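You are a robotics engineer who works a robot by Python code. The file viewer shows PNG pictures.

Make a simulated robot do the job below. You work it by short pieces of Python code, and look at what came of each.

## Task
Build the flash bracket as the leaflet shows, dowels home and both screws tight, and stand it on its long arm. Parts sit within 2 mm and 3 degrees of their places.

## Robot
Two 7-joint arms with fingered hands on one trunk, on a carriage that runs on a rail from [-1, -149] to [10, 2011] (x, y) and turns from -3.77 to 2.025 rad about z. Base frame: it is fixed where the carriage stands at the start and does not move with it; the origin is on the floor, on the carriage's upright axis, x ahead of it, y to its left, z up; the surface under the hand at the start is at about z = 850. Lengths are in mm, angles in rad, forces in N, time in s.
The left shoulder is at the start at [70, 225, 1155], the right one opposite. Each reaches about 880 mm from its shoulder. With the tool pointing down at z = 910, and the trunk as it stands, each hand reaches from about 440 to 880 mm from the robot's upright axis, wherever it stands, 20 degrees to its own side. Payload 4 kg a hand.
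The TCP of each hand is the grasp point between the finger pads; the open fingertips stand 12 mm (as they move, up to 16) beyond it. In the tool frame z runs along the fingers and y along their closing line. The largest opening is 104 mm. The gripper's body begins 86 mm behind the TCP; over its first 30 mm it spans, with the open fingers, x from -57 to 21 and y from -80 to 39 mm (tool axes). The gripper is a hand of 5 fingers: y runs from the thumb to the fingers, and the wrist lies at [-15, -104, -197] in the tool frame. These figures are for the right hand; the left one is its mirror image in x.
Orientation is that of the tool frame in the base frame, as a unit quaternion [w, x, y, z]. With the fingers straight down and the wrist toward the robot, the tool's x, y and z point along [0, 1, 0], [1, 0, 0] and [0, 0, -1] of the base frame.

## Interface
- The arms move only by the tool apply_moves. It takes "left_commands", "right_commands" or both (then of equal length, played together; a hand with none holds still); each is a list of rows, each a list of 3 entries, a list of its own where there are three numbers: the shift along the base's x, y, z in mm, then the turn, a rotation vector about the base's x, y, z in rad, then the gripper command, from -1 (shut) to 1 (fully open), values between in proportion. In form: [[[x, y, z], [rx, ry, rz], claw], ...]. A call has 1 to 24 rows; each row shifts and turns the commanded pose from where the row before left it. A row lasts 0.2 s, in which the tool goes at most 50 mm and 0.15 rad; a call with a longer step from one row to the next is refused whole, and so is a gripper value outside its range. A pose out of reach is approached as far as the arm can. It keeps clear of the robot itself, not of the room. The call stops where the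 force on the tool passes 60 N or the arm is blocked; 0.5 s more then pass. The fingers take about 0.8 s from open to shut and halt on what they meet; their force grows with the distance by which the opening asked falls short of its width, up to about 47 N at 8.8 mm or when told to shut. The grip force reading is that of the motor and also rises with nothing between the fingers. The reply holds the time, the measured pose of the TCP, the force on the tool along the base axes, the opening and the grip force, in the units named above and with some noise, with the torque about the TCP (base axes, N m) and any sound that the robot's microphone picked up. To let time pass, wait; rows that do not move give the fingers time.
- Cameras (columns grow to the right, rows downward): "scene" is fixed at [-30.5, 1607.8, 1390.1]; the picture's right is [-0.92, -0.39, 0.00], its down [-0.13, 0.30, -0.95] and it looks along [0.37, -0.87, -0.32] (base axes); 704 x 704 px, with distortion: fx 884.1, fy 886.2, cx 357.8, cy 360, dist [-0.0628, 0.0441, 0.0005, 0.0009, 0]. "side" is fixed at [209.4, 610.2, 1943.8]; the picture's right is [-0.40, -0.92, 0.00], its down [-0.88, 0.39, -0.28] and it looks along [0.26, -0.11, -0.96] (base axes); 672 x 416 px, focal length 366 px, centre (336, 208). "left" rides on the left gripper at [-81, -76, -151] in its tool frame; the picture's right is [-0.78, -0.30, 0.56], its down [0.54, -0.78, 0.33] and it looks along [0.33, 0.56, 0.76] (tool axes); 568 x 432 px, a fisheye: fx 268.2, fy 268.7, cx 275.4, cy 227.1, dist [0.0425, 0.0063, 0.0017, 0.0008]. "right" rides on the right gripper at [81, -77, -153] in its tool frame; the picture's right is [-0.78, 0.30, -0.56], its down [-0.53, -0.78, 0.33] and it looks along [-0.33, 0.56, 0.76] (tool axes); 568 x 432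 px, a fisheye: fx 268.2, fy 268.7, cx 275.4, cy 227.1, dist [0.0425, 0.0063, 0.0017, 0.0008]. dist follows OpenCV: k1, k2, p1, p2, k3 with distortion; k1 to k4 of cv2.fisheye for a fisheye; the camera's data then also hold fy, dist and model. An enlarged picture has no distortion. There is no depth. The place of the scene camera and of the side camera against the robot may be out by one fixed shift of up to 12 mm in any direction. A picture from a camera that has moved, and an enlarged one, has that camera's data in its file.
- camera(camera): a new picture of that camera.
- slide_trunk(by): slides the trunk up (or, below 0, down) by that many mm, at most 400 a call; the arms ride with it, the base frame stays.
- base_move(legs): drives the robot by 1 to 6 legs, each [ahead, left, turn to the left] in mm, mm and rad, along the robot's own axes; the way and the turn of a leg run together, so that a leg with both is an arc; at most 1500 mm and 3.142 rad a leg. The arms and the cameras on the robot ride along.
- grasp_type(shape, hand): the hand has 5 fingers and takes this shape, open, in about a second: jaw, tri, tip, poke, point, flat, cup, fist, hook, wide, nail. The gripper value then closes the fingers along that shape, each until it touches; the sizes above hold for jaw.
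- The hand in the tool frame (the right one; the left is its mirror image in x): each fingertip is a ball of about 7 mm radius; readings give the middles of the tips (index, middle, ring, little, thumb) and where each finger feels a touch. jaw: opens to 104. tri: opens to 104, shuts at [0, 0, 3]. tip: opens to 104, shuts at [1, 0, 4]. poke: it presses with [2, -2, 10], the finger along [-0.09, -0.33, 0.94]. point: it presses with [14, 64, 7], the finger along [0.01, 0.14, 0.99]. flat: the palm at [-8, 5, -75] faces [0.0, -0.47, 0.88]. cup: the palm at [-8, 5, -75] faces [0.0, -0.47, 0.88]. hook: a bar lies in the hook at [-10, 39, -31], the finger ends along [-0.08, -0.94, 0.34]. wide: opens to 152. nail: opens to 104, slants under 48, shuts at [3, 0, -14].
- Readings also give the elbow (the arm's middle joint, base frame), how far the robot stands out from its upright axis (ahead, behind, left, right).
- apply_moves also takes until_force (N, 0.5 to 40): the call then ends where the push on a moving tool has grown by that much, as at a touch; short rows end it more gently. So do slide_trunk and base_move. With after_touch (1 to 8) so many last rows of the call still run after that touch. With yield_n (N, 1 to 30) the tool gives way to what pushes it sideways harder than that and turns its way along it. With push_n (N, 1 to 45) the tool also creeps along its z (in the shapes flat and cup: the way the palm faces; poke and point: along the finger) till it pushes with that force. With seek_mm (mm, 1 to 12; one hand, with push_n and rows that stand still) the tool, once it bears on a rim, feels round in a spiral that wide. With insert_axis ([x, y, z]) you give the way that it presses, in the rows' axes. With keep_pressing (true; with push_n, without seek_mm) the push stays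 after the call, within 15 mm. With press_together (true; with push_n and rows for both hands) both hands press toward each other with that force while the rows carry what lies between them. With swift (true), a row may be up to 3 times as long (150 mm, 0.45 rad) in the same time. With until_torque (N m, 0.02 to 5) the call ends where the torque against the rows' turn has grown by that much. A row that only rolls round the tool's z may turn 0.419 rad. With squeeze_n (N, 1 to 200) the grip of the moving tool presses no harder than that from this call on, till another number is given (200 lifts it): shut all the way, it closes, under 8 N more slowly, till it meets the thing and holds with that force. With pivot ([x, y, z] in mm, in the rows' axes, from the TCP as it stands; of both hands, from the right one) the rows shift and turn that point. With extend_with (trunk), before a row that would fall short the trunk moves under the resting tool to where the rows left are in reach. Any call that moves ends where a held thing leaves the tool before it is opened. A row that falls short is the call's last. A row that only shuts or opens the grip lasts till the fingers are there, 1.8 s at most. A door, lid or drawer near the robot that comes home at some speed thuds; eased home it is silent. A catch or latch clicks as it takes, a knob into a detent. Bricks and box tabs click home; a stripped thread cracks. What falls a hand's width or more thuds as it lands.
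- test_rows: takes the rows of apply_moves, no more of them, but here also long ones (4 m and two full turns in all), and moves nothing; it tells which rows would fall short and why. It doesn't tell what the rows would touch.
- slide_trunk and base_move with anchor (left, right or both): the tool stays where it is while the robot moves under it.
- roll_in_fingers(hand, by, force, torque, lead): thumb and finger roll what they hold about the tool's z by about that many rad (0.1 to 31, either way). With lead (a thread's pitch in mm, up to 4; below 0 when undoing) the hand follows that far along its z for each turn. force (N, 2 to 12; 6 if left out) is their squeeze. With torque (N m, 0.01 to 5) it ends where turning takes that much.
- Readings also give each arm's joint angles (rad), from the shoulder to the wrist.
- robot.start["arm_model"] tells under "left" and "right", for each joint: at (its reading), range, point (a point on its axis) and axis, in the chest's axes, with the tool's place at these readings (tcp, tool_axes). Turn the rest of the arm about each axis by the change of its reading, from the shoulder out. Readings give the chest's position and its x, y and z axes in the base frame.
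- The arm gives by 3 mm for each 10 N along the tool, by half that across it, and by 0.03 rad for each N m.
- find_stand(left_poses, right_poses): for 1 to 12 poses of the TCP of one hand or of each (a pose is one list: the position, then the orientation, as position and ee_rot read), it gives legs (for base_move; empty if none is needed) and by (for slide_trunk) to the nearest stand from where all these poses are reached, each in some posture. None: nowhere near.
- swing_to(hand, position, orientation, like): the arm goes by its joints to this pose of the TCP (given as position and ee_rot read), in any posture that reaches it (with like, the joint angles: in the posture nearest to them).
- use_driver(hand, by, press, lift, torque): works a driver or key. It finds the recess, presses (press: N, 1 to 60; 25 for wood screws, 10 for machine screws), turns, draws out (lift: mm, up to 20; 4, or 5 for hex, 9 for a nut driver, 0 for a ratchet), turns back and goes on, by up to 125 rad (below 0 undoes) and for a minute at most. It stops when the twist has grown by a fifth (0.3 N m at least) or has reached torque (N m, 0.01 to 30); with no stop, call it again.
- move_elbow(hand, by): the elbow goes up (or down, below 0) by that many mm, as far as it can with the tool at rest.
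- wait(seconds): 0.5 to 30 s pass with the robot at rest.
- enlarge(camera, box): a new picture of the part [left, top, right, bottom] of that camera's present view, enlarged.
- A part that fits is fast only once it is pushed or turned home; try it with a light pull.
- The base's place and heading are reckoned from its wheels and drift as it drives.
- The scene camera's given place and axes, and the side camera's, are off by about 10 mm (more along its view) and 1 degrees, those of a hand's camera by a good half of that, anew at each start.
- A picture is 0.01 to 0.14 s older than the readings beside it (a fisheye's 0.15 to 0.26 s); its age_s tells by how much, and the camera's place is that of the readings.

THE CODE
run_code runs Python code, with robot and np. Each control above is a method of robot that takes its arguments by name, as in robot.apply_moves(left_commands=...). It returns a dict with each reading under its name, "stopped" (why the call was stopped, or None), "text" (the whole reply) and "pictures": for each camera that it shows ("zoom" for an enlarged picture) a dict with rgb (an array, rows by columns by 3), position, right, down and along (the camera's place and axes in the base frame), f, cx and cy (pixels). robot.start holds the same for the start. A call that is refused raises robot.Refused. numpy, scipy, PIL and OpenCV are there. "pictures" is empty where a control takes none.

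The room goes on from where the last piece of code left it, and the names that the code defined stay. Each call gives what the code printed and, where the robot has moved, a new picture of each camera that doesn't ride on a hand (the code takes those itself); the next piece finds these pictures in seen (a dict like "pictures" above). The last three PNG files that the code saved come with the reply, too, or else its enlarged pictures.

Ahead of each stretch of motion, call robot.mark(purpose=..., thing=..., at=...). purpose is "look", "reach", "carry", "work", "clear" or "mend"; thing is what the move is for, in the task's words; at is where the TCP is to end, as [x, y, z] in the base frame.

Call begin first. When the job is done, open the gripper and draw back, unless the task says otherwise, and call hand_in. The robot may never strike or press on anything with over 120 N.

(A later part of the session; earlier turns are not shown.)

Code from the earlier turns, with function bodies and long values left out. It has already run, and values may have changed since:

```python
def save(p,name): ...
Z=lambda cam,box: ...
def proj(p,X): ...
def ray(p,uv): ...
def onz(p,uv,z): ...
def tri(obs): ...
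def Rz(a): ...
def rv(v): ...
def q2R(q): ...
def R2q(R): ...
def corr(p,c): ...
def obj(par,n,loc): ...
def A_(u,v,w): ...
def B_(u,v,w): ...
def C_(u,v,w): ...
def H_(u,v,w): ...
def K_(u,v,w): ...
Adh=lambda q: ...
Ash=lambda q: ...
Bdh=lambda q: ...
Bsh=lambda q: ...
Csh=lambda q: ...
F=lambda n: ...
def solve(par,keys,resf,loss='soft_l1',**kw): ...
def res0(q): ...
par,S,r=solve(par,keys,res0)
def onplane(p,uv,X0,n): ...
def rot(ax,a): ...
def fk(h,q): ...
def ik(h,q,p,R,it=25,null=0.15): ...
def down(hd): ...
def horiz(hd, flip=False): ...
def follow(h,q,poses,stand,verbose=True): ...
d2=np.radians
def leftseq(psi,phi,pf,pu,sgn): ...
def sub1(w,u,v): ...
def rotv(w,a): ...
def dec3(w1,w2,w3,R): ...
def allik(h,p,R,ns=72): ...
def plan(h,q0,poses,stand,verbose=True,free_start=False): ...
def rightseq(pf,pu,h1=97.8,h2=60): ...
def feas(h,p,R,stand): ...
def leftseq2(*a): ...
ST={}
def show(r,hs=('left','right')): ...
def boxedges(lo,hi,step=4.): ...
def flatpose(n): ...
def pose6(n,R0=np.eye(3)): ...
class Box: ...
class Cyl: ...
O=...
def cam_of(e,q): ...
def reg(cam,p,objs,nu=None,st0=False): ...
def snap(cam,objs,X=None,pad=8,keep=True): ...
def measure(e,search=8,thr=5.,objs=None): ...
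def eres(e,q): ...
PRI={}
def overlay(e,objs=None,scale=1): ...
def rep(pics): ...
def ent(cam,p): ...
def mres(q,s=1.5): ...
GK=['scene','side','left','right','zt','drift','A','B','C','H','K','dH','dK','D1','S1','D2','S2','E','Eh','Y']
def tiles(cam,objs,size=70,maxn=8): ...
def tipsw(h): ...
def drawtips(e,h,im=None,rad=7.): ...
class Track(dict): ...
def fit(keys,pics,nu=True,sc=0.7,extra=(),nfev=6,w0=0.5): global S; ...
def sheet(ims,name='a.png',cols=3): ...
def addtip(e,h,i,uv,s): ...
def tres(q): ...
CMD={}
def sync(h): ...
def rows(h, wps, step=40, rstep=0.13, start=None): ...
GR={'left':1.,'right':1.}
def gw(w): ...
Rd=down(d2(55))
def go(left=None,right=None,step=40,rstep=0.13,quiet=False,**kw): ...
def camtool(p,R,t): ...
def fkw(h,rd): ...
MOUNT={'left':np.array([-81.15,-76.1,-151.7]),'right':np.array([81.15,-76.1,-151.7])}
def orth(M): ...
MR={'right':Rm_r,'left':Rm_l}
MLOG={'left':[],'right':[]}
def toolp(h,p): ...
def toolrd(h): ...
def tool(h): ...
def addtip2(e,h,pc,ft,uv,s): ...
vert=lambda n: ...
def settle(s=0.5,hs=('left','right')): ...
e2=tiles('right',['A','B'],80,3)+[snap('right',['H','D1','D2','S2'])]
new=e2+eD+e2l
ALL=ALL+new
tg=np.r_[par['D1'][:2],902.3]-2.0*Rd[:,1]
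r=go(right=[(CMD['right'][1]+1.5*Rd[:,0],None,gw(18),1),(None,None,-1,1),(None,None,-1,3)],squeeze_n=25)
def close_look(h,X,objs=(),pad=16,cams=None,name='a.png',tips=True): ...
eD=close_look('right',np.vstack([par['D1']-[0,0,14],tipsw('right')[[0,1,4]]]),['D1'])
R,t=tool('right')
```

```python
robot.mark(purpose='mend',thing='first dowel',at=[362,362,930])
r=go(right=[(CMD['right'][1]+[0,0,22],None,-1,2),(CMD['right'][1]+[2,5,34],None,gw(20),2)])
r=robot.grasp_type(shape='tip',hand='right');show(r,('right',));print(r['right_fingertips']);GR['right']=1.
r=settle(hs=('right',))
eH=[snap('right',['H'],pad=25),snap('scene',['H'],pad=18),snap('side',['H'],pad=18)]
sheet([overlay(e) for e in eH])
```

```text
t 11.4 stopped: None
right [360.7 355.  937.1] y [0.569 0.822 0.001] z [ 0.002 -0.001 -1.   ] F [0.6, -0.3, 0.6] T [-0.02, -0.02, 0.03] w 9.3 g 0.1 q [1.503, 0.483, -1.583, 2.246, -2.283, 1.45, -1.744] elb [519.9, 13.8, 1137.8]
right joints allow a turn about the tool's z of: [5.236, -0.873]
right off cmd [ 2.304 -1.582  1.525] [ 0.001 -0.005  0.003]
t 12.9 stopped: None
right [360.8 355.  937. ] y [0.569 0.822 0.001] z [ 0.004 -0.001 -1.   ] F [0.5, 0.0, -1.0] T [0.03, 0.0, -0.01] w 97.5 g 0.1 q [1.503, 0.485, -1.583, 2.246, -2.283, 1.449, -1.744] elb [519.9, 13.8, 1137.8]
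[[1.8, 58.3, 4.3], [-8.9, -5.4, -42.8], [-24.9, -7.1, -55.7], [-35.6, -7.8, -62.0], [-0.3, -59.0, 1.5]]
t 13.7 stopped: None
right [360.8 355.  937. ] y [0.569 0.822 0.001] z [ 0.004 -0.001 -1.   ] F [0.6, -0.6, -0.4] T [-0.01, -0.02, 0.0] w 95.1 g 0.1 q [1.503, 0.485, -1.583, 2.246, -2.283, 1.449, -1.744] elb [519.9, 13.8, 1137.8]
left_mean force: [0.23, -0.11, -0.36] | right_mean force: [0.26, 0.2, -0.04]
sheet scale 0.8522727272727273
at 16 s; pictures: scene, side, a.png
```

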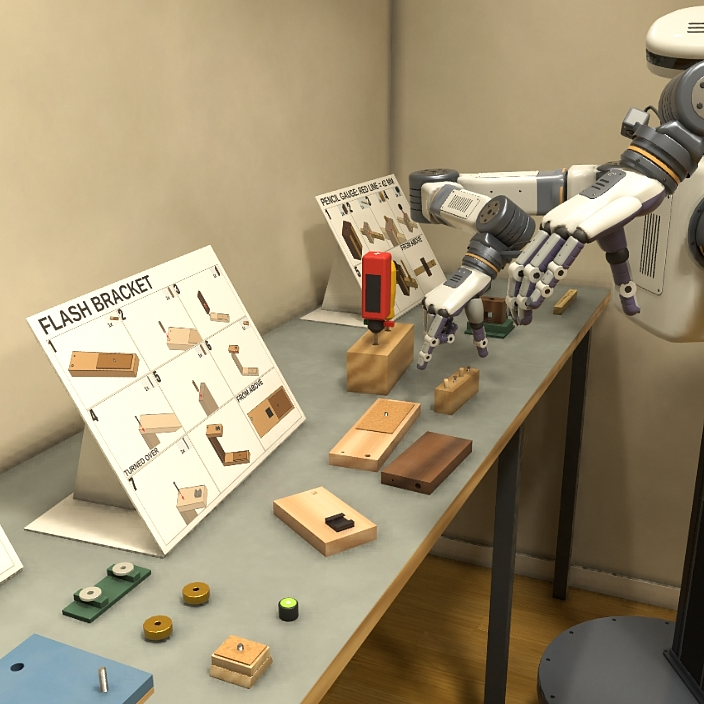

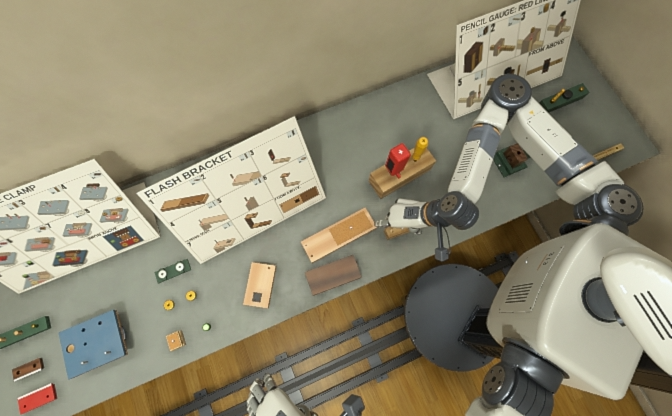

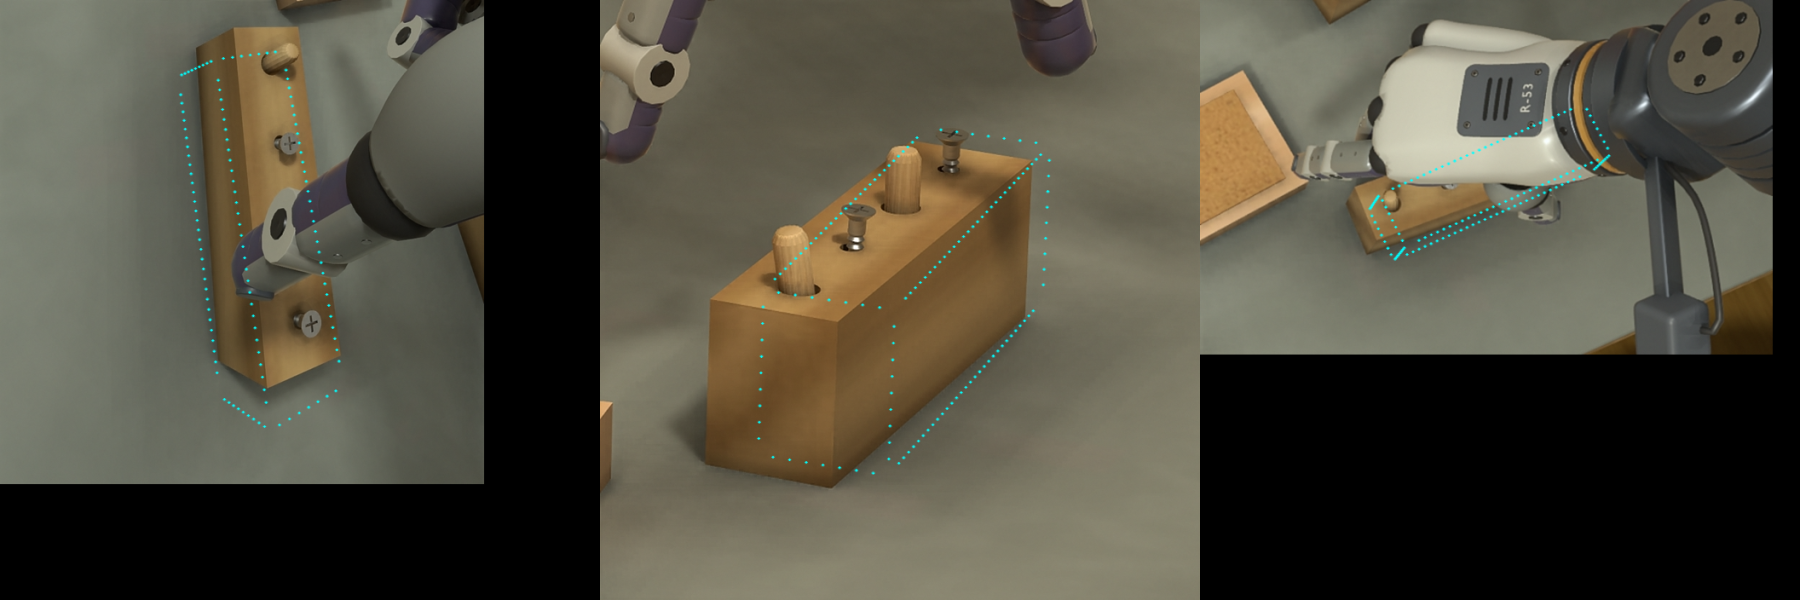

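```python
ss=0.85227
def un(i,x,y): return ((x-600*i)/ss,y/ss)
par['H2']=par['H']+[8,13,-0.08]
for n in('D1','D2','S1','S2'): par[n+'b']=np.r_[par[n]+[5,13,0],0,0,0];PRI[n+'b']=(par[n+'b'].copy(),np.r_[20,20,20,0.06,0.06,0.001])
O['H2']=Box(flatpose('H2'),par['dH'].copy())
for n in('D1b','D2b'): O[n]=Cyl(pose6(n),3.9,-11,-3.5,8,[(0,2.6)])
for n in('S1b','S2b'): O[n]=Cyl(pose6(n),1.9,-5.5,-3.5,0,[(0,3.85)])
H2_=lambda u,v,w:(lambda q:obj(q,'H2',[u*q['dH'][0],v*q['dH'][1]/2,w*q['dH'][2]]))
def seed(keys,L,s=1.5):
    f=lambda q:np.concatenate([(proj(cam_of(e,q),g(q))[0]-uv)/s for e,g,uv in L]);fit(keys,[],extra=[f],nfev=12);print('seed res',np.abs(f(par)).max()*s)
L=[(eH[0],H2_(0,-1,1),un(0,234,28)),(eH[0],H2_(0,1,1),un(0,297,27)),(eH[0],H2_(1,-1,1),un(0,267,388)),(eH[0],F('D1b'),un(0,291,52)),(eH[0],F('S1b'),un(0,289,144)),(eH[0],F('S2b'),un(0,311,324)),
(eH[1],H2_(0,1,1),un(1,710,299)),(eH[1],H2_(0,-1,1),un(1,838,321)),(eH[1],H2_(1,-1,1),un(1,1031,161)),(eH[1],F('D1b'),un(1,790,231)),(eH[1],F('S1b'),un(1,859,211)),(eH[1],F('S2b'),un(1,953,135)),(eH[1],F('D2b'),un(1,905,151))]
seed(['H2','D1b','S1b','S2b'],L[:-1]); par['D2b'][:3]=onz(cam_of(eH[1],par),L[-1][2],903.4)[0]
for e in eH: e['objs']=['H2']
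eH[0]['objs']=['H2','S1b','S2b'];eH[1]['objs']=['H2','S1b','S2b','D1b','D2b']
eH2=[snap('right',['D1b','H2'],np.vstack([par['D1b'][:3],par['D1b'][:3]-[0,0,14]]),pad=20),snap('scene',['D1b','S1b','H2'],np.vstack([par['D1b'][:3],par['D1b'][:3]-[0,0,14]]),pad=25)]+tiles('right',['A','B'],80,3)
es=eH[:2]+eH2
for srch,sc_ in ((7,2.),(3,0.7)):
    for e in es: measure(e,srch)
    fit(['H2','D1b','S1b','S2b'],es,sc=sc_,nfev=5)
for k in ['H','H2','D1b','D2b','S1b','S2b',es[0]['nu']]: print(k,par[k],S.get(k))
rep(es);sheet([overlay(e) for e in es[:4]],'a.png',2)
```

```text
seed res 2.8008162663485905
H [358.314 366.614  -1.564] None
H2 [367.24  377.717  -1.634] [0.032 0.066 0.001]
D1b [368.117 364.643 903.41   -0.05    0.014  -0.   ] [0.078 0.102 0.072 0.012 0.016 0.001]
D2b [361.551 304.043 903.4     0.      0.      0.   ] None
S1b [363.265 331.964 898.052  -0.025  -0.054   0.   ] [0.096 0.178 0.085 0.016 0.022 0.001]
S2b [359.929 273.544 897.759  -0.018  -0.004   0.   ] [0.159 0.21  0.162 0.033 0.04  0.001]
nr7 [-0.25  -0.485  0.679 -0.    -0.003 -0.   ] [0.141 0.12  0.114 0.    0.001 0.   ]
[('right', 138, 0.17), ('scene', 220, 0.21), ('right', 52, 0.3), ('scene', 137, 0.18), ('right', 107, 0.26), ('right', 77, 0.23), ('right', 180, 0.18)]
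at 21 s; pictures: a.png
```

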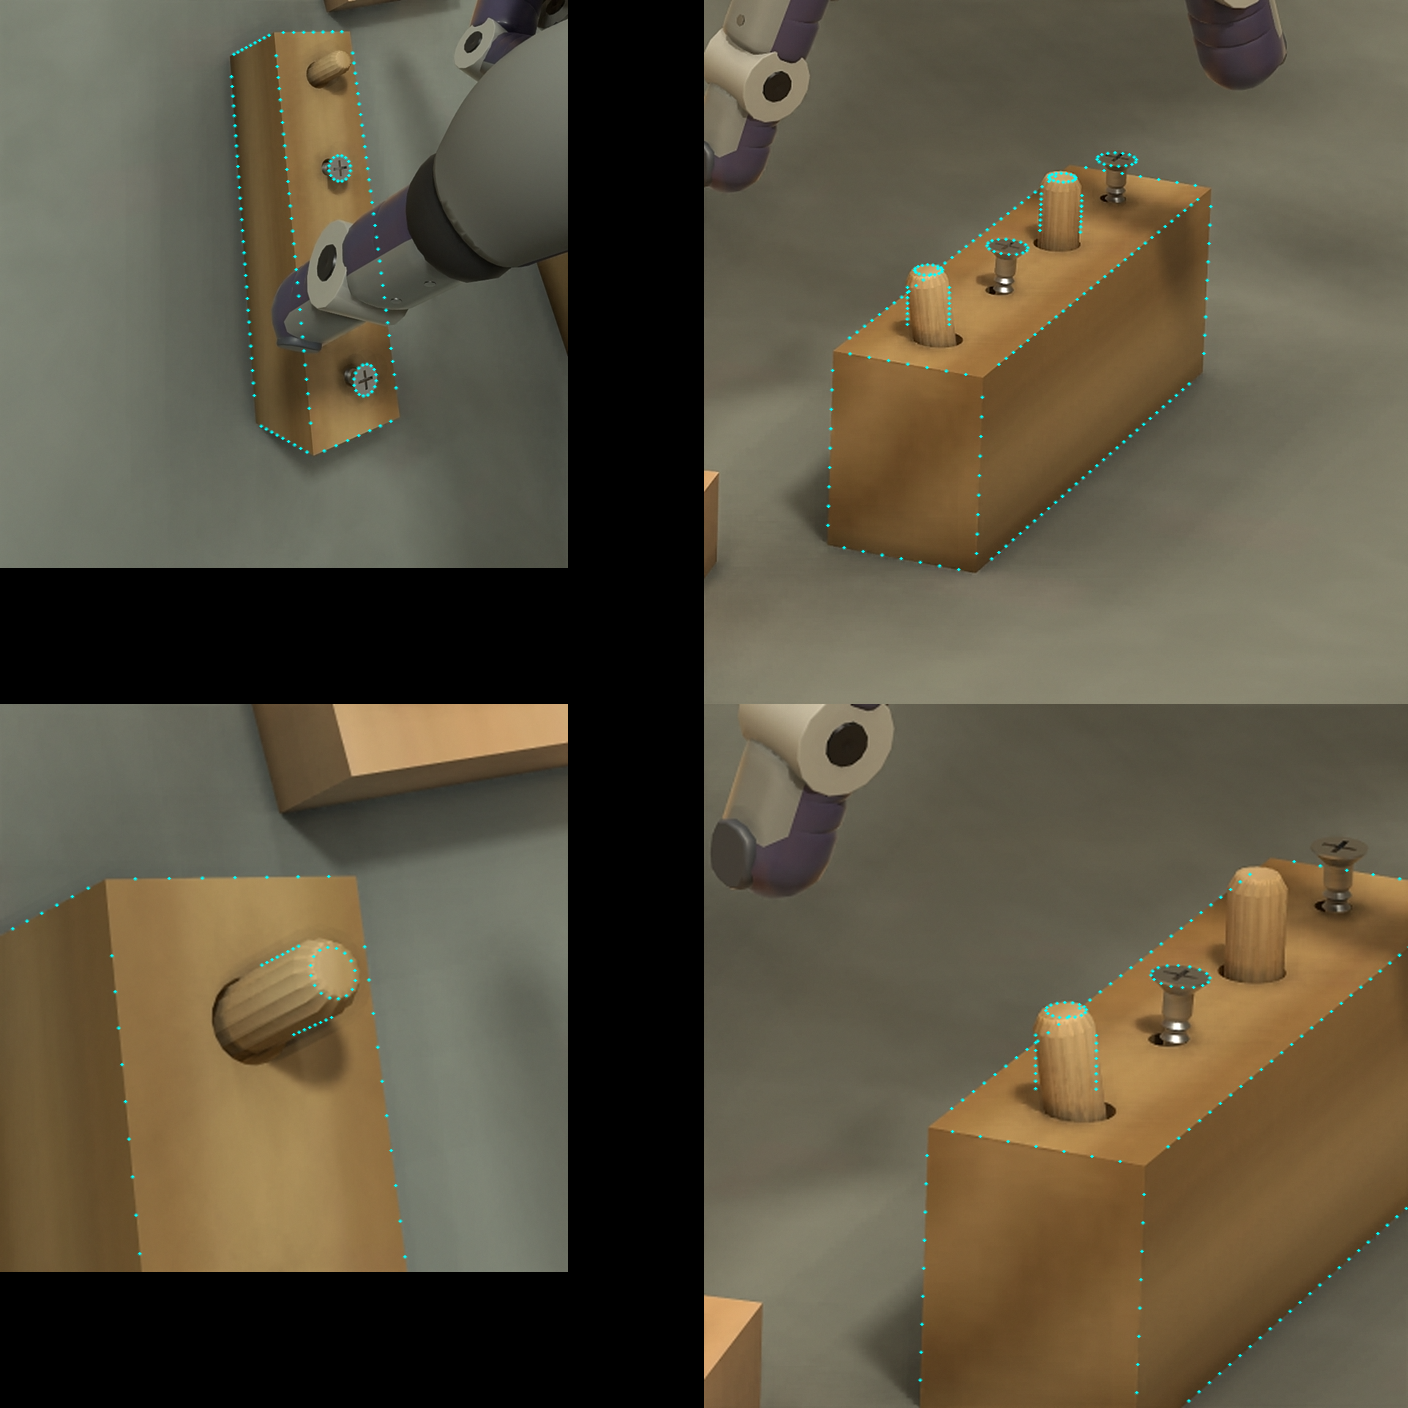

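```python
robot.mark(purpose='reach',thing='first dowel',at=[367,363,902])
sync('right')
Dc=np.array([367.0,363.5,902.2])
tg=Dc-0.7*Rd[:,0]
r=go(right=[(tg+[0,0,20],Rd,gw(26),3),(tg+[0,0,14],Rd,None,1),(tg,Rd,None,2),(None,None,None,3)])
print(r['right_fingertips'])
eD=close_look('right',np.vstack([Dc-[0,0,14],tipsw('right')[[0,4]]]),['D1b'])
R,t=tool('right');print(R.T@(Dc-t))
```

```text
t 24.6 stopped: None
right [366.7 363.5 900.8] y [0.569 0.822 0.001] z [ 0.002 -0.001 -1.   ] F [0.6, -0.6, -0.7] T [0.0, 0.03, 0.01] w 22.5 g 0.1 q [1.442, 0.475, -1.642, 2.196, -2.379, 1.396, -1.745] elb [513.3, 14.3, 1110.3]
left_mean force: [0.08, -0.17, -0.2] | right_mean force: [0.14, 0.14, 0.63] | right joints allow a turn about the tool's z of: [5.236, -0.873]
right off cmd [-0.501 -0.321  0.477] [ 0.001 -0.005  0.002]
[[1.9, 23.1, 5.6], [-9.2, -4.8, -47.2], [-25.6, -6.4, -57.1], [-36.1, -7.6, -63.4], [0.0, -21.8, 2.4]]
[0.496 0.418 0.47 ]
at 25 s; pictures: scene, side, a.png
```

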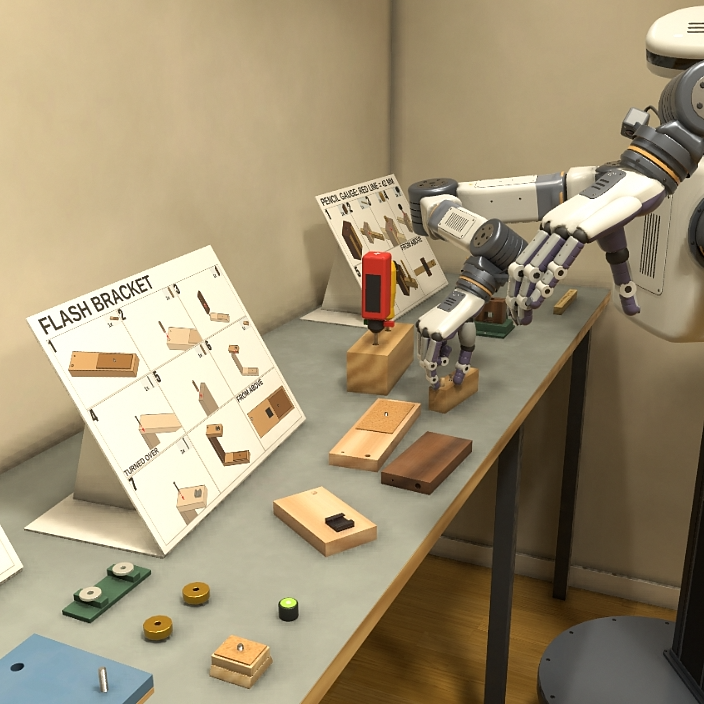

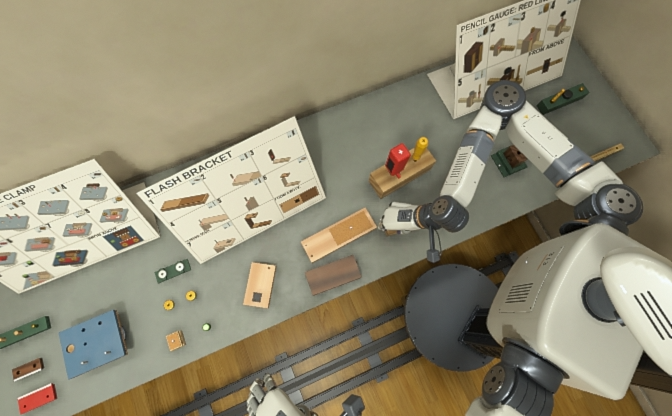

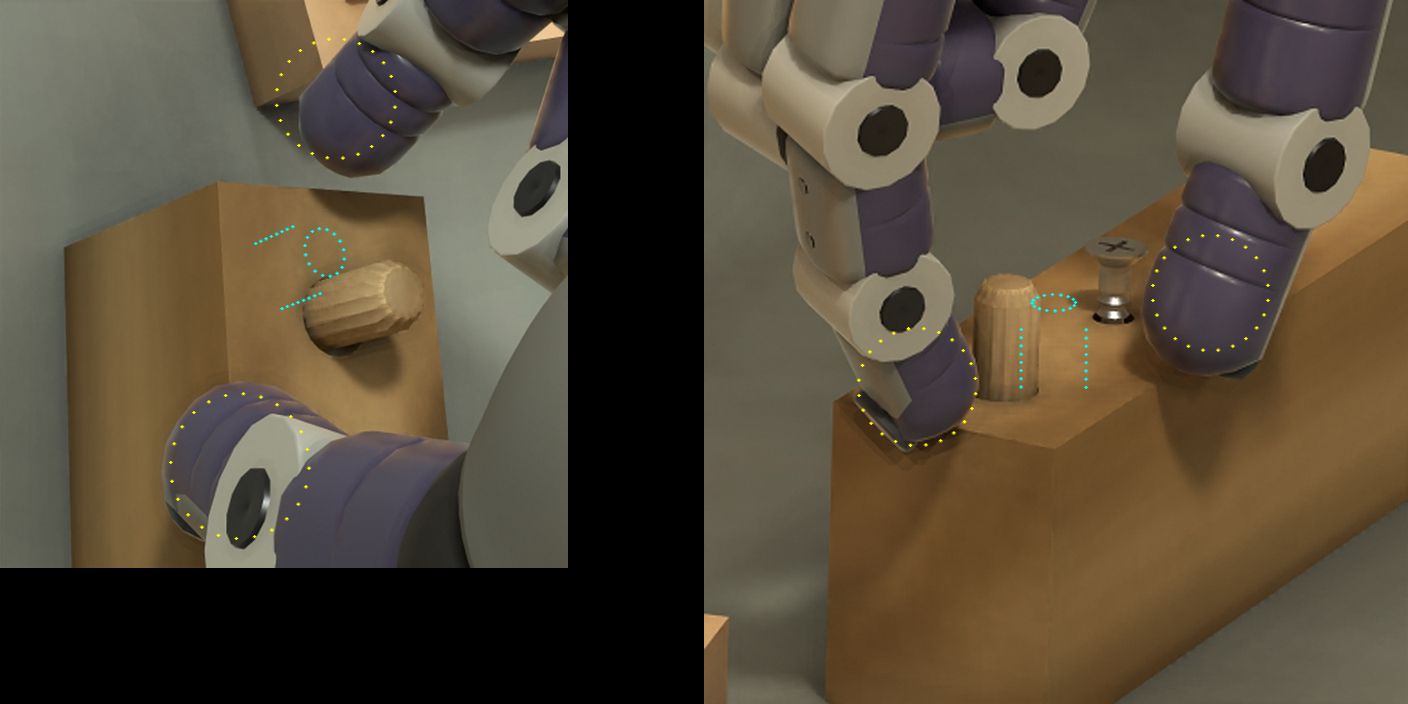

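```python
eH=[snap('right',['H2'],pad=25),snap('scene',['H2'],pad=18)]
sheet([overlay(e) for e in eH])
print(r['text'])
```

```text
t: 24.6
left_position: [109.5, 752.0, 1143.0]
left_ee_rot: [0.0, 0.484, 0.875, 0.001]
left_force: [-0.5, 0.4, -0.5]
left_mean force: [0.08, -0.17, -0.2]
left_ft_torque: [-0.04, 0.01, 0.02]
left_width: 103.7
left_gripper_force: 0.2
left_shape: jaw
left_fingertips: [[-5.7, 57.3, 2.5], [11.2, 58.8, 4.2], [27.9, 60.0, 0.0], [42.7, 57.4, -18.9], [-0.2, -58.7, 2.1]]
left_joint angles: [0.169, 1.47, 0.534, 1.913, 1.504, -1.653, 0.29]
left_elbow: [-222.2, 645.4, 1132.5]
right_position: [366.7, 363.5, 900.8]
right_ee_rot: [0.001, 0.298, 0.954, 0.0]
right_force: [0.6, -0.6, -0.7]
right_mean force: [0.14, 0.14, 0.63]
right_ft_torque: [0.0, 0.03, 0.01]
right_width: 22.5
right_gripper_force: 0.1
right_shape: tip
right_fingertips: [[1.9, 23.1, 5.6], [-9.2, -4.8, -47.2], [-25.6, -6.4, -57.1], [-36.1, -7.6, -63.4], [0.0, -21.8, 2.4]]
right_joint angles: [1.442, 0.475, -1.642, 2.196, -2.379, 1.396, -1.745]
right_elbow: [513.3, 14.3, 1110.3]
right joints allow a turn about the tool's z of: [5.236, -0.873]
trunk travel left (down, up): [-650.0, 290.0]
robot x, y, heading: [0.1, 116.1, 0.563]
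stands out: [1242.0, 369.0, 1848.0, 479.0]
chest position: [0.2, 119.2, 1155.6]
chest axes: [[0.8456, 0.5338, -0.0001], [-0.5338, 0.8456, 0.0], [0.0001, 0.0, 1.0]]
at 25 s; pictures: a.png
```

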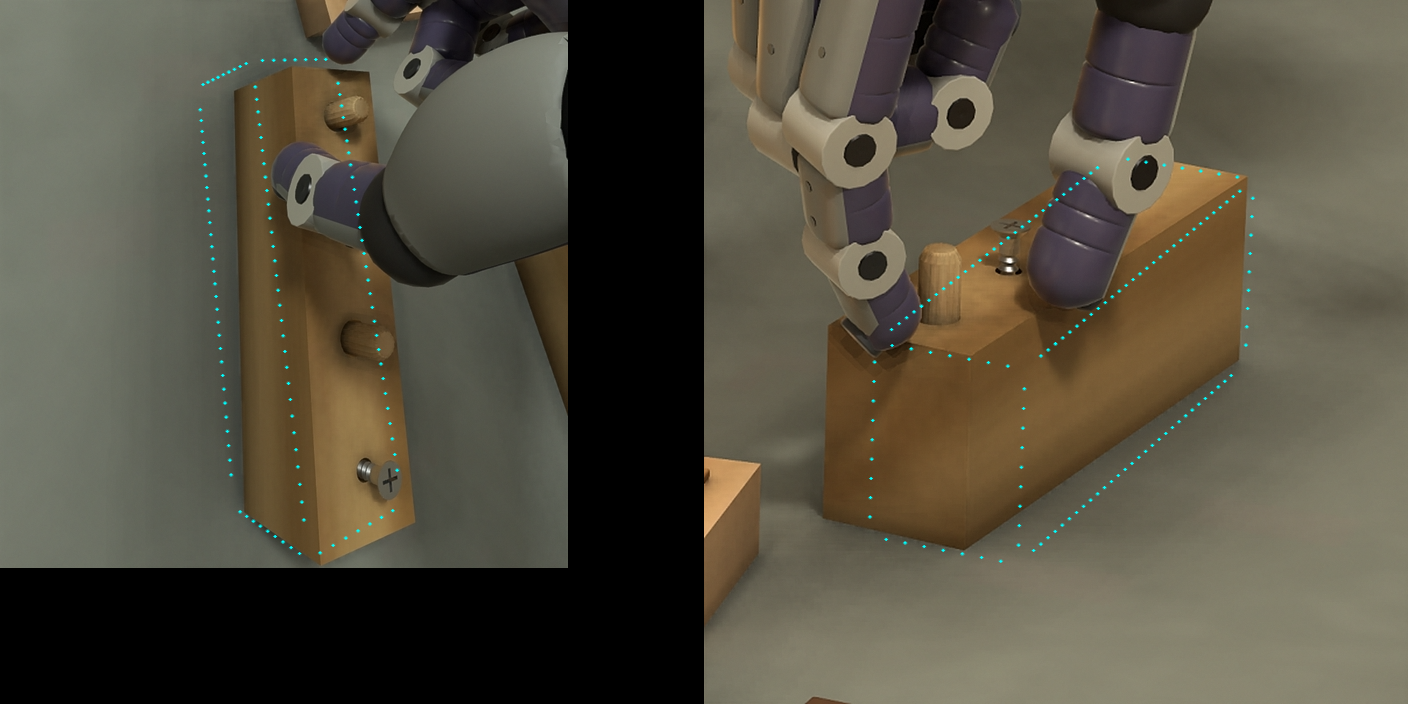

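```python
par['H3']=par['H2']+[9,-3,-0.07];O['H3']=Box(flatpose('H3'),par['dH'].copy())
H3_=lambda u,v,w:(lambda q:obj(q,'H3',[u*q['dH'][0],v*q['dH'][1]/2,w*q['dH'][2]]))
for n in('D1','D2','S1','S2'): par[n+'c']=np.r_[par[n+'b'][:3]+[5,-2,0],0,0,0];PRI[n+'c']=(par[n+'c'].copy(),np.r_[20,20,0.5,0.04,0.04,0.001])
for n in('D1c','D2c'): O[n]=Cyl(pose6(n),3.9,-11,-3.5,8,[(0,2.6)])
for n in('S1c','S2c'): O[n]=Cyl(pose6(n),1.9,-5.5,-3.5,0,[(0,3.85)])
L=[(eH[0],H3_(0,-1,1),(292,67)),(eH[0],H3_(0,1,1),(369,72)),(eH[0],H3_(1,-1,1),(321,566)),(eH[0],F('D1c'),(359,109)),(eH[0],F('D2c'),(387,346)),(eH[0],F('S2c'),(390,481)),
(eH[1],H3_(0,-1,1),(971-704,355)),(eH[1],H3_(1,-1,1),(1247-704,177)),(eH[1],H3_(0,1,0),(822-704,517)),(eH[1],F('D1c'),(941-704,249)),(eH[1],F('S1c'),(1011-704,226))]
seed(['H3','D1c','D2c','S1c','S2c'],L)
eH[0]['objs']=['H3','D2c','S2c','D1c'];eH[1]['objs']=['H3','D1c','S1c']
for e in eD: e['objs']=['H3','D1c']
es=eH+eD
for srch,sc_ in ((7,2.),(3,0.7)):
    for e in es: measure(e,srch)
    fit(['H3','D1c','D2c','S1c','S2c'],es,sc=sc_,nfev=5)
for k in ['H','H3','D1c','D2c','S1c','S2c',es[0]['nu']]: print(k,par[k],S.get(k))
print('centre moved',obj(par,'H3',[60,0,0])-obj(par,'H',[60,0,0]))
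rep(es);sheet([drawtips(e,'right',overlay(e)) for e in es[2:]],'a.png',2)
R,t=tool('right');print(R.T@(par['D1c'][:3]-t))
```

```text
seed res 4.207785157916817
H [358.314 366.614  -1.564] None
H3 [378.451 374.019  -1.716] [0.048 0.096 0.001]
D1c [375.6   359.59  903.324  -0.005  -0.002   0.   ] [0.092 0.122 0.069 0.009 0.011 0.001]
D2c [367.508 299.866 903.393   0.003  -0.011   0.   ] [0.45  0.269 0.497 0.025 0.037 0.001]
S1c [372.045 328.617 898.056  -0.004   0.      0.   ] [0.481 1.373 0.499 0.028 0.033 0.001]
S2c [364.479 269.28  897.774  -0.001   0.002   0.   ] [0.385 0.321 0.496 0.034 0.034 0.001]
nr8 [-1.011 -0.022  0.37   0.001 -0.003  0.   ] [0.192 0.196 0.16  0.001 0.001 0.001]
centre moved [[11.031  8.035  0.   ]]
[('right', 181, 0.22), ('scene', 151, 0.27), ('right', 50, 0.4), ('scene', 100, 0.5)]
[-8.799  2.134 -0.612]
at 25 s; pictures: a.png
```

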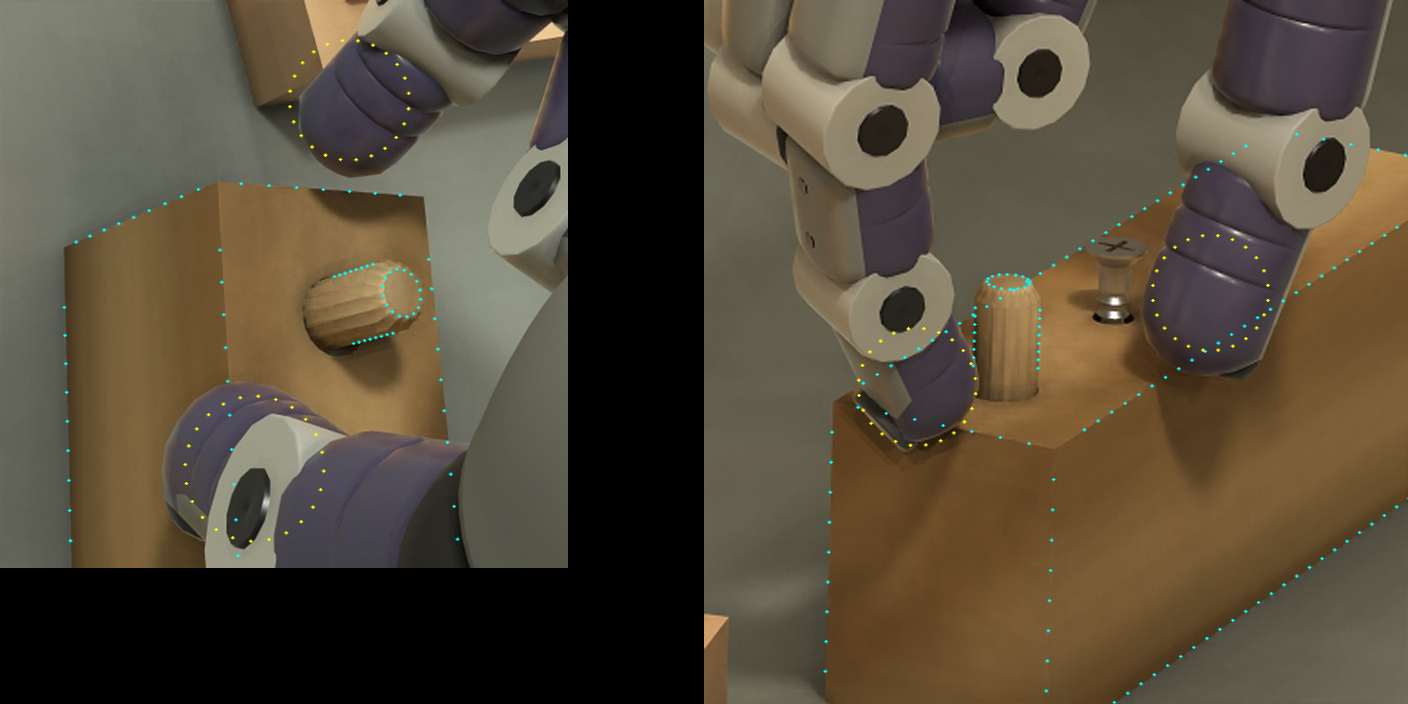

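```python
robot.mark(purpose='mend',thing='first dowel',at=[376,360,902])
sync('right');Rd=down(d2(46))
Dc=np.r_[par['D1c'][:2],902.6];tg=Dc-0.8*Rd[:,0]
p0=CMD['right'][1]
r=go(right=[((p0+tg)/2+[0,0,2],down(d2(51)),None,2),(tg+[0,0,1.5],Rd,None,2),(tg,Rd,None,1),(None,None,None,3)])
print(r['right_fingertips'])
eD=close_look('right',np.vstack([Dc-[0,0,14],tipsw('right')[[0,4]]]),['D1c','H3'])
R,t=tool('right');print(R.T@(Dc-t))
```

```text
t 26.7 stopped: None
right [375.6 358.1 900.7] y [ 0.694  0.72  -0.002] z [-0.006  0.002 -1.   ] F [0.8, 0.3, 1.3] T [-0.02, 0.02, 0.0] w 27.2 g 0.1 q [1.431, 0.457, -1.632, 2.19, -2.388, 1.501, -1.609] elb [513.0, 24.8, 1110.0]
left_mean force: [0.12, 0.08, -0.05] | right_mean force: [0.13, 0.14, 0.91] | right_touch: [-, -, -, -, [1.0, -24.0, 11.7]] | right joints allow a turn about the tool's z of: [5.061, -1.047]
right off cmd [-0.622 -1.924 -0.43 ] [ 0.002  0.004 -0.001]
[[0.1, 20.1, 3.5], [-9.2, -4.8, -47.2], [-25.3, -7.0, -54.2], [-36.3, -8.4, -61.7], [-0.4, -21.8, 1.9]]
[ 1.694  1.957 -0.423]
at 27 s; pictures: scene, side, a.png
```

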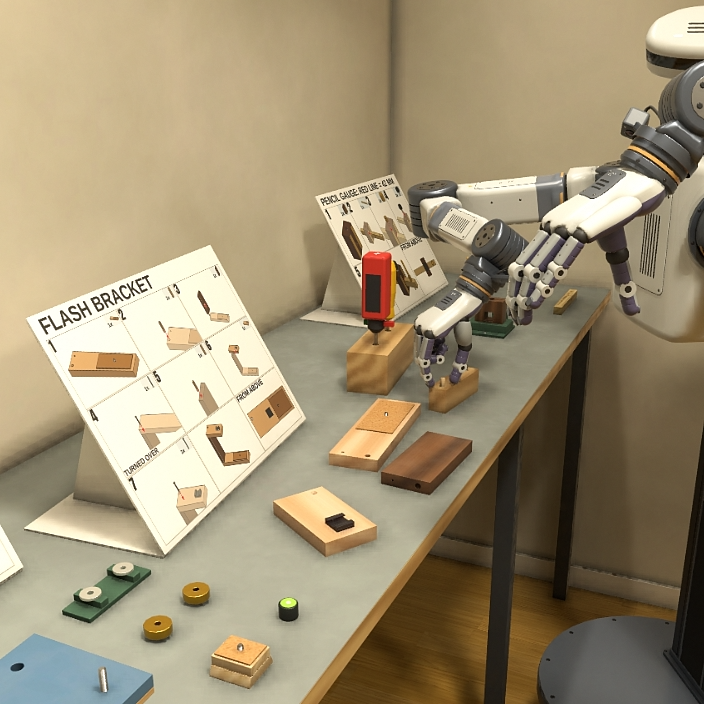

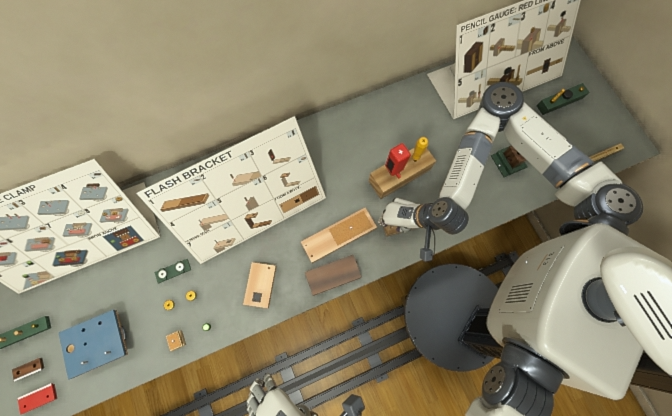

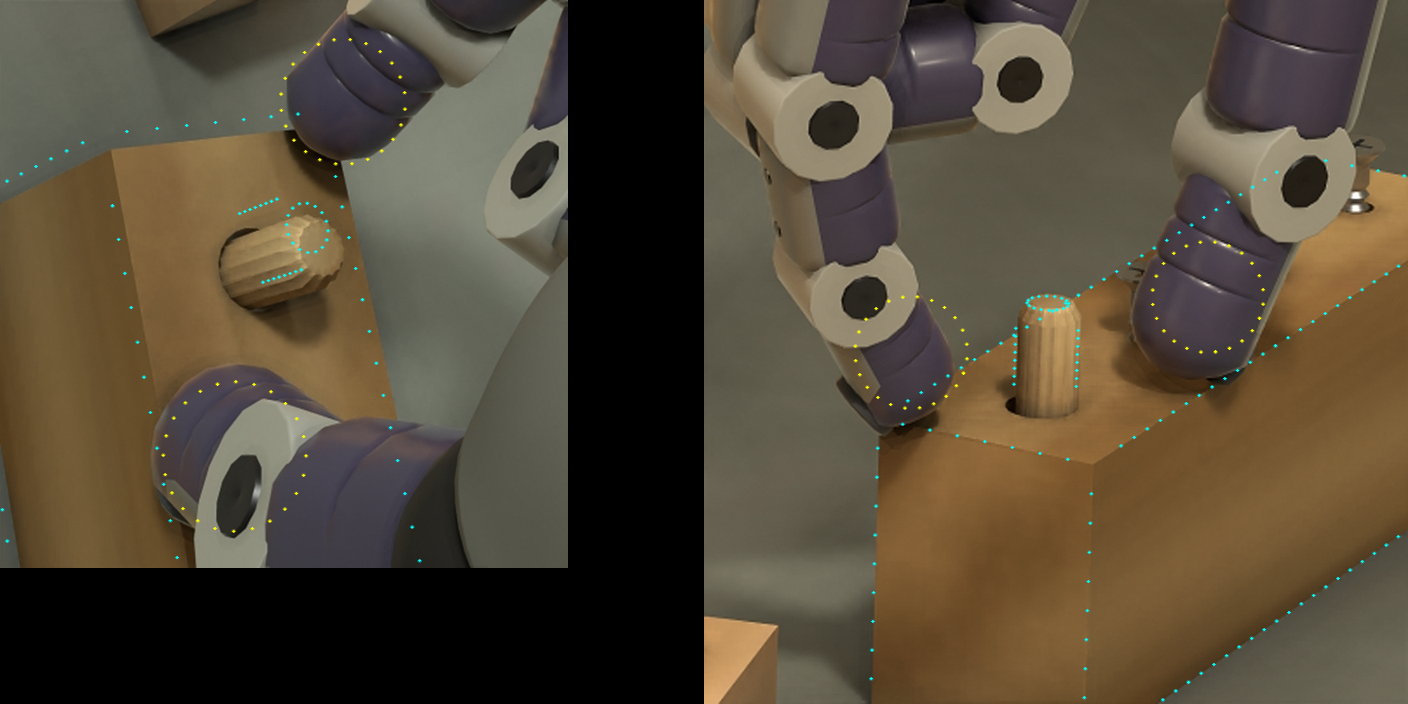

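```python
def handfit(h,es,keys=(),stages=((18,4.),(8,1.5),(3,0.7)),loose=(2.,0.005)):
    nu=[e['nu'] for e in es if e['cam']==h][0]; PRI[nu]=(np.zeros(6),np.r_[[loose[0]]*3,[loose[1]]*3])
    for srch,sc_ in stages:
        for e in es: measure(e,srch)
        fit(list(keys),es,sc=sc_,nfev=4)
    rep(es); print(nu,par[nu]); return toolv(h,[e for e in es if e['cam']==h][0])
def toolv(h,e):
    # tool pose from the camera pose as fitted (mount correction taken off again)
    c=cam_of(e,par);Rc=np.c_[c['right'],c['down'],c['along']];Rn=Rc@rv(par[h][3:]).T;pn=c['position']-Rn@par[h][:3]
    R=Rn@MR[h].T;return R,pn-R@MOUNT[h]
es=[snap('right',['H3'],pad=10)]+tiles('right',['A','B'],80,3)+eD
Rv,tv=handfit('right',es,['D1c'])
print('vision',tv,'cam',tool('right')[1],'read',ST['right_position'],'fk',fkw('right',ST)[0])
print('dowel in tool',Rv.T@(par['D1c'][:3]-tv),par['D1c'])
print(np.array(MLOG['right']))
sheet([overlay(e) for e in [es[0],es[1],eD[0]]])
```

```text
[('right', 110, 0.14), ('right', 58, 0.12), ('right', 83, 0.3), ('right', 170, 0.11), ('right', 40, 0.34), ('scene', 103, 0.26)]
nr9 [-0.558 -1.381  0.793  0.    -0.004  0.   ]
vision [375.209 358.914 901.331] cam [375.454 357.007 902.171] read [375.6, 358.1, 900.7] fk [374.068 357.82  901.354]
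dowel in tool [ 1.724  1.267 -2.758] [374.87  361.013 904.099  -0.011  -0.007   0.   ]
[[-0.21  -1.009  0.405  0.001 -0.002 -0.   ]
 [-0.179 -1.007  0.33   0.001 -0.005 -0.001]
 [ 0.079  1.319  0.005  0.004  0.    -0.003]
 [-1.001 -0.346  0.556  0.003  0.001 -0.001]
 [ 0.277  0.795  0.726  0.003  0.001 -0.002]
 [ 0.17   0.991  0.727  0.002 -0.    -0.002]
 [ 0.726  0.373  1.875  0.003  0.002 -0.003]
 [ 0.747  0.241  1.869  0.003  0.002 -0.004]
 [ 0.648  0.745  1.473  0.001  0.001 -0.002]
 [ 0.649  0.888  1.473  0.001  0.001 -0.002]]
at 27 s; pictures: a.png
```

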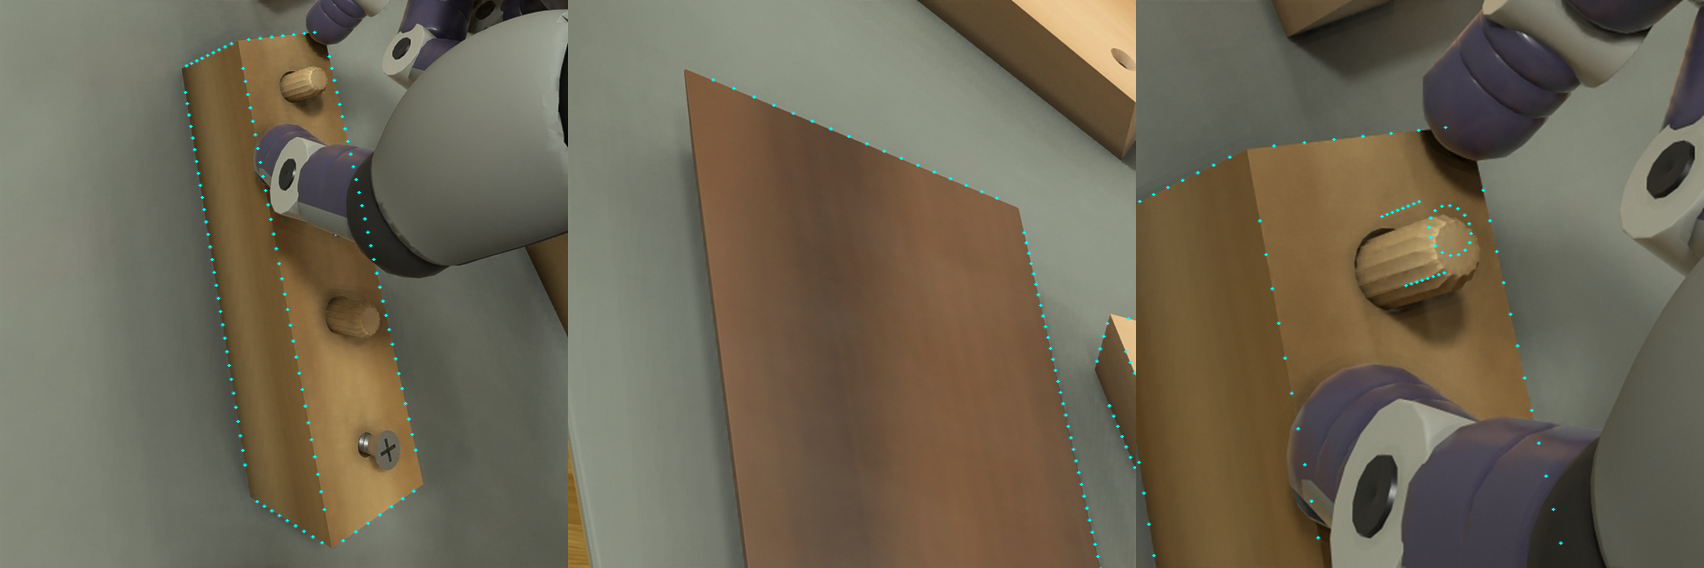

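```python
par['D1c']=np.r_[375.6,359.6,903.3,0,0,0]
robot.mark(purpose='reach',thing='first dowel',at=[375.5,359.5,902.5])
r=go(right=[(CMD['right'][1]+[0.3,0.4,1.3],None,None,1),(None,None,None,1),(None,None,-1,1),(None,None,-1,3)],squeeze_n=6)
print(r['right_fingertips'])
eD=close_look('right',np.vstack([Dc-[0,0,14],tipsw('right')[[0,4]]]),['D1c','H3'])
```

```text
t 29.9 stopped: None
right [375.4 359.  900.7] y [ 0.694  0.72  -0.002] z [-0.006  0.002 -1.   ] F [0.7, 0.4, -0.2] T [0.01, -0.05, -0.01] w 2.6 g 6.6 q [1.433, 0.456, -1.63, 2.183, -2.384, 1.501, -1.613] elb [512.2, 20.8, 1108.9]
left_mean force: [-0.03, 0.05, 0.0] | right_mean force: [0.24, 0.08, -0.02] | right_touch: [[0.3, 2.1, 3.8], -, -, -, [0.8, -5.2, 2.7]] | right joints allow a turn about the tool's z of: [5.061, -1.047]
right off cmd [ 0.195 -0.593 -1.562] [ 0.003  0.005 -0.003]
[[2.3, 6.6, 5.3], [-9.5, -3.9, -55.9], [-24.8, -7.2, -62.6], [-36.3, -7.7, -69.1], [0.4, -11.1, 2.4]]
at 31 s; pictures: scene, side, a.png
```

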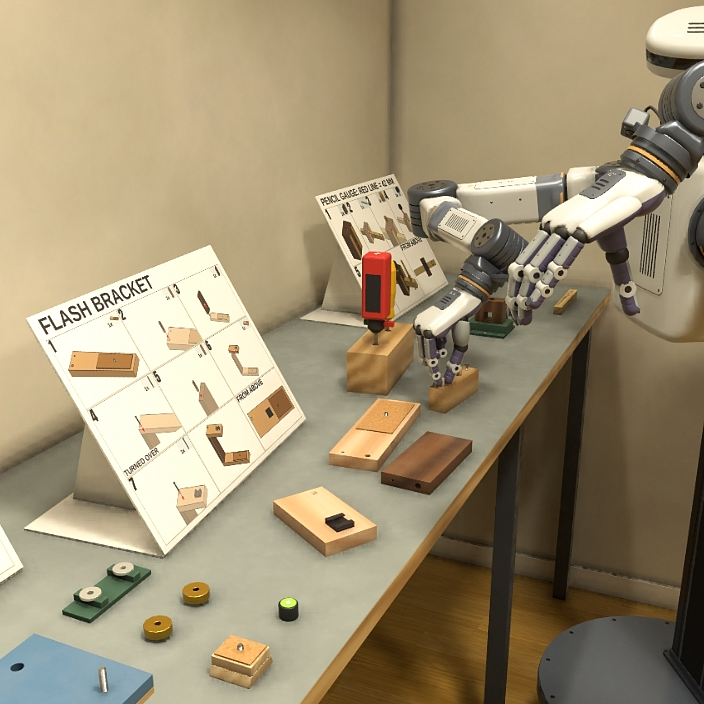

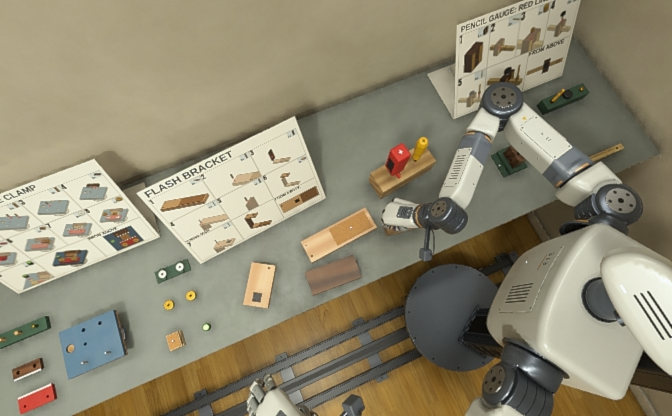

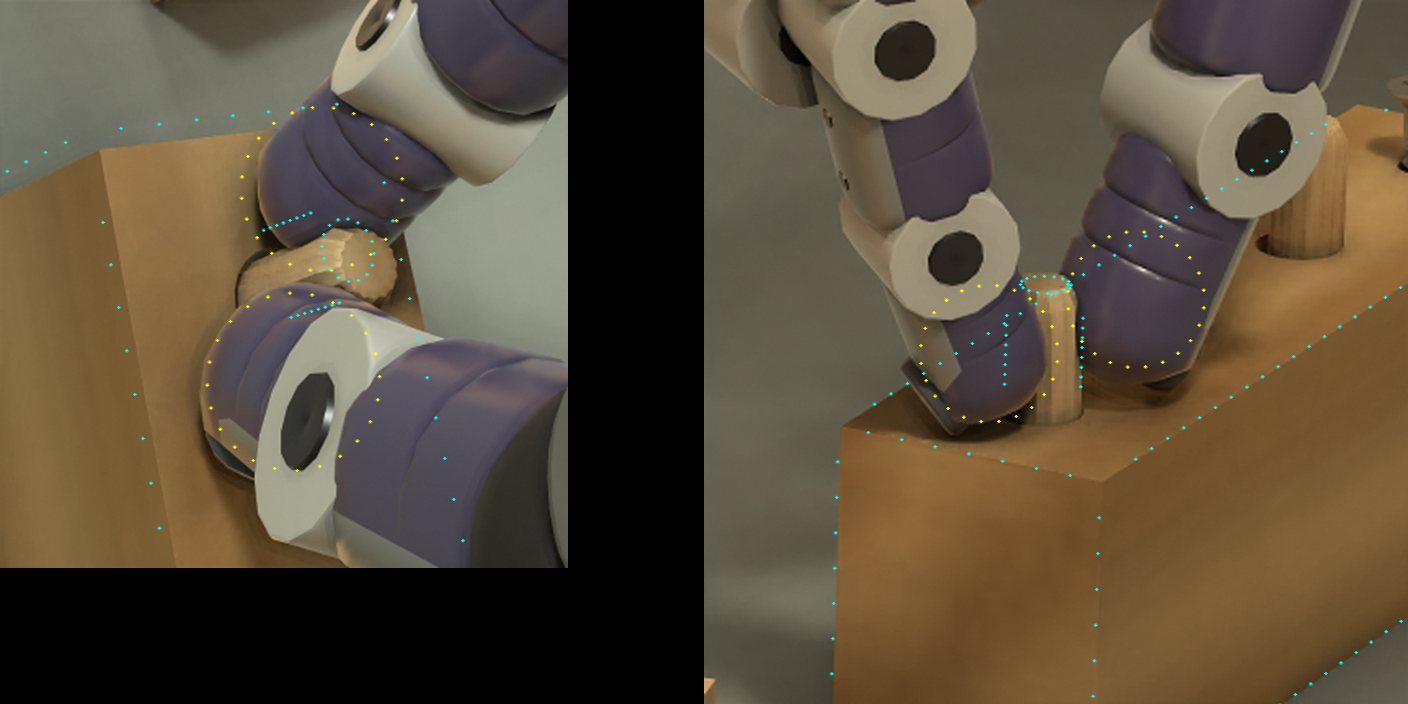

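```python
hole=obj(par,'A',[9,-18,18])[0];print(hole)
robot.mark(purpose='carry',thing='first dowel',at=[float(hole[0]),float(hole[1]),890])
p0=CMD['right'][1]
r=go(right=[(p0+[0,0,8],None,-1,2),(p0+[0,0,40],None,-1,4),(None,None,-1,2)],squeeze_n=12)
print(r['right_fingertips'])
R,t=tool('right')
eD=close_look('right',np.vstack([t-[0,0,42],tipsw('right')[[0,4]]]),['H3'])
```

```text
[396.836 604.93  868.351]
t 32.2 stopped: None
right [375.8 357.6 940.9] y [ 0.694  0.72  -0.002] z [-0.006  0.002 -1.   ] F [-0.7, 0.7, -1.2] T [0.0, 0.01, -0.01] w 3.5 g 5.4 q [1.485, 0.459, -1.55, 2.203, -2.286, 1.552, -1.641] elb [515.5, 20.0, 1129.3]
left_mean force: [0.38, -0.27, -0.01] | right_mean force: [0.03, 0.2, 0.29] | right_touch: [[-0.2, 1.9, 4.6], -, -, -, [-0.2, -6.2, 2.7]] | right joints allow a turn about the tool's z of: [5.236, -1.047]
right off cmd [ 0.759 -1.913 -1.442] [ 0.003  0.004 -0.003]
[[0.6, 5.6, 5.1], [-9.4, -3.6, -57.8], [-25.0, -4.0, -65.1], [-36.9, -5.4, -70.2], [1.2, -11.4, 2.9]]
at 32 s; pictures: scene, side, a.png
```

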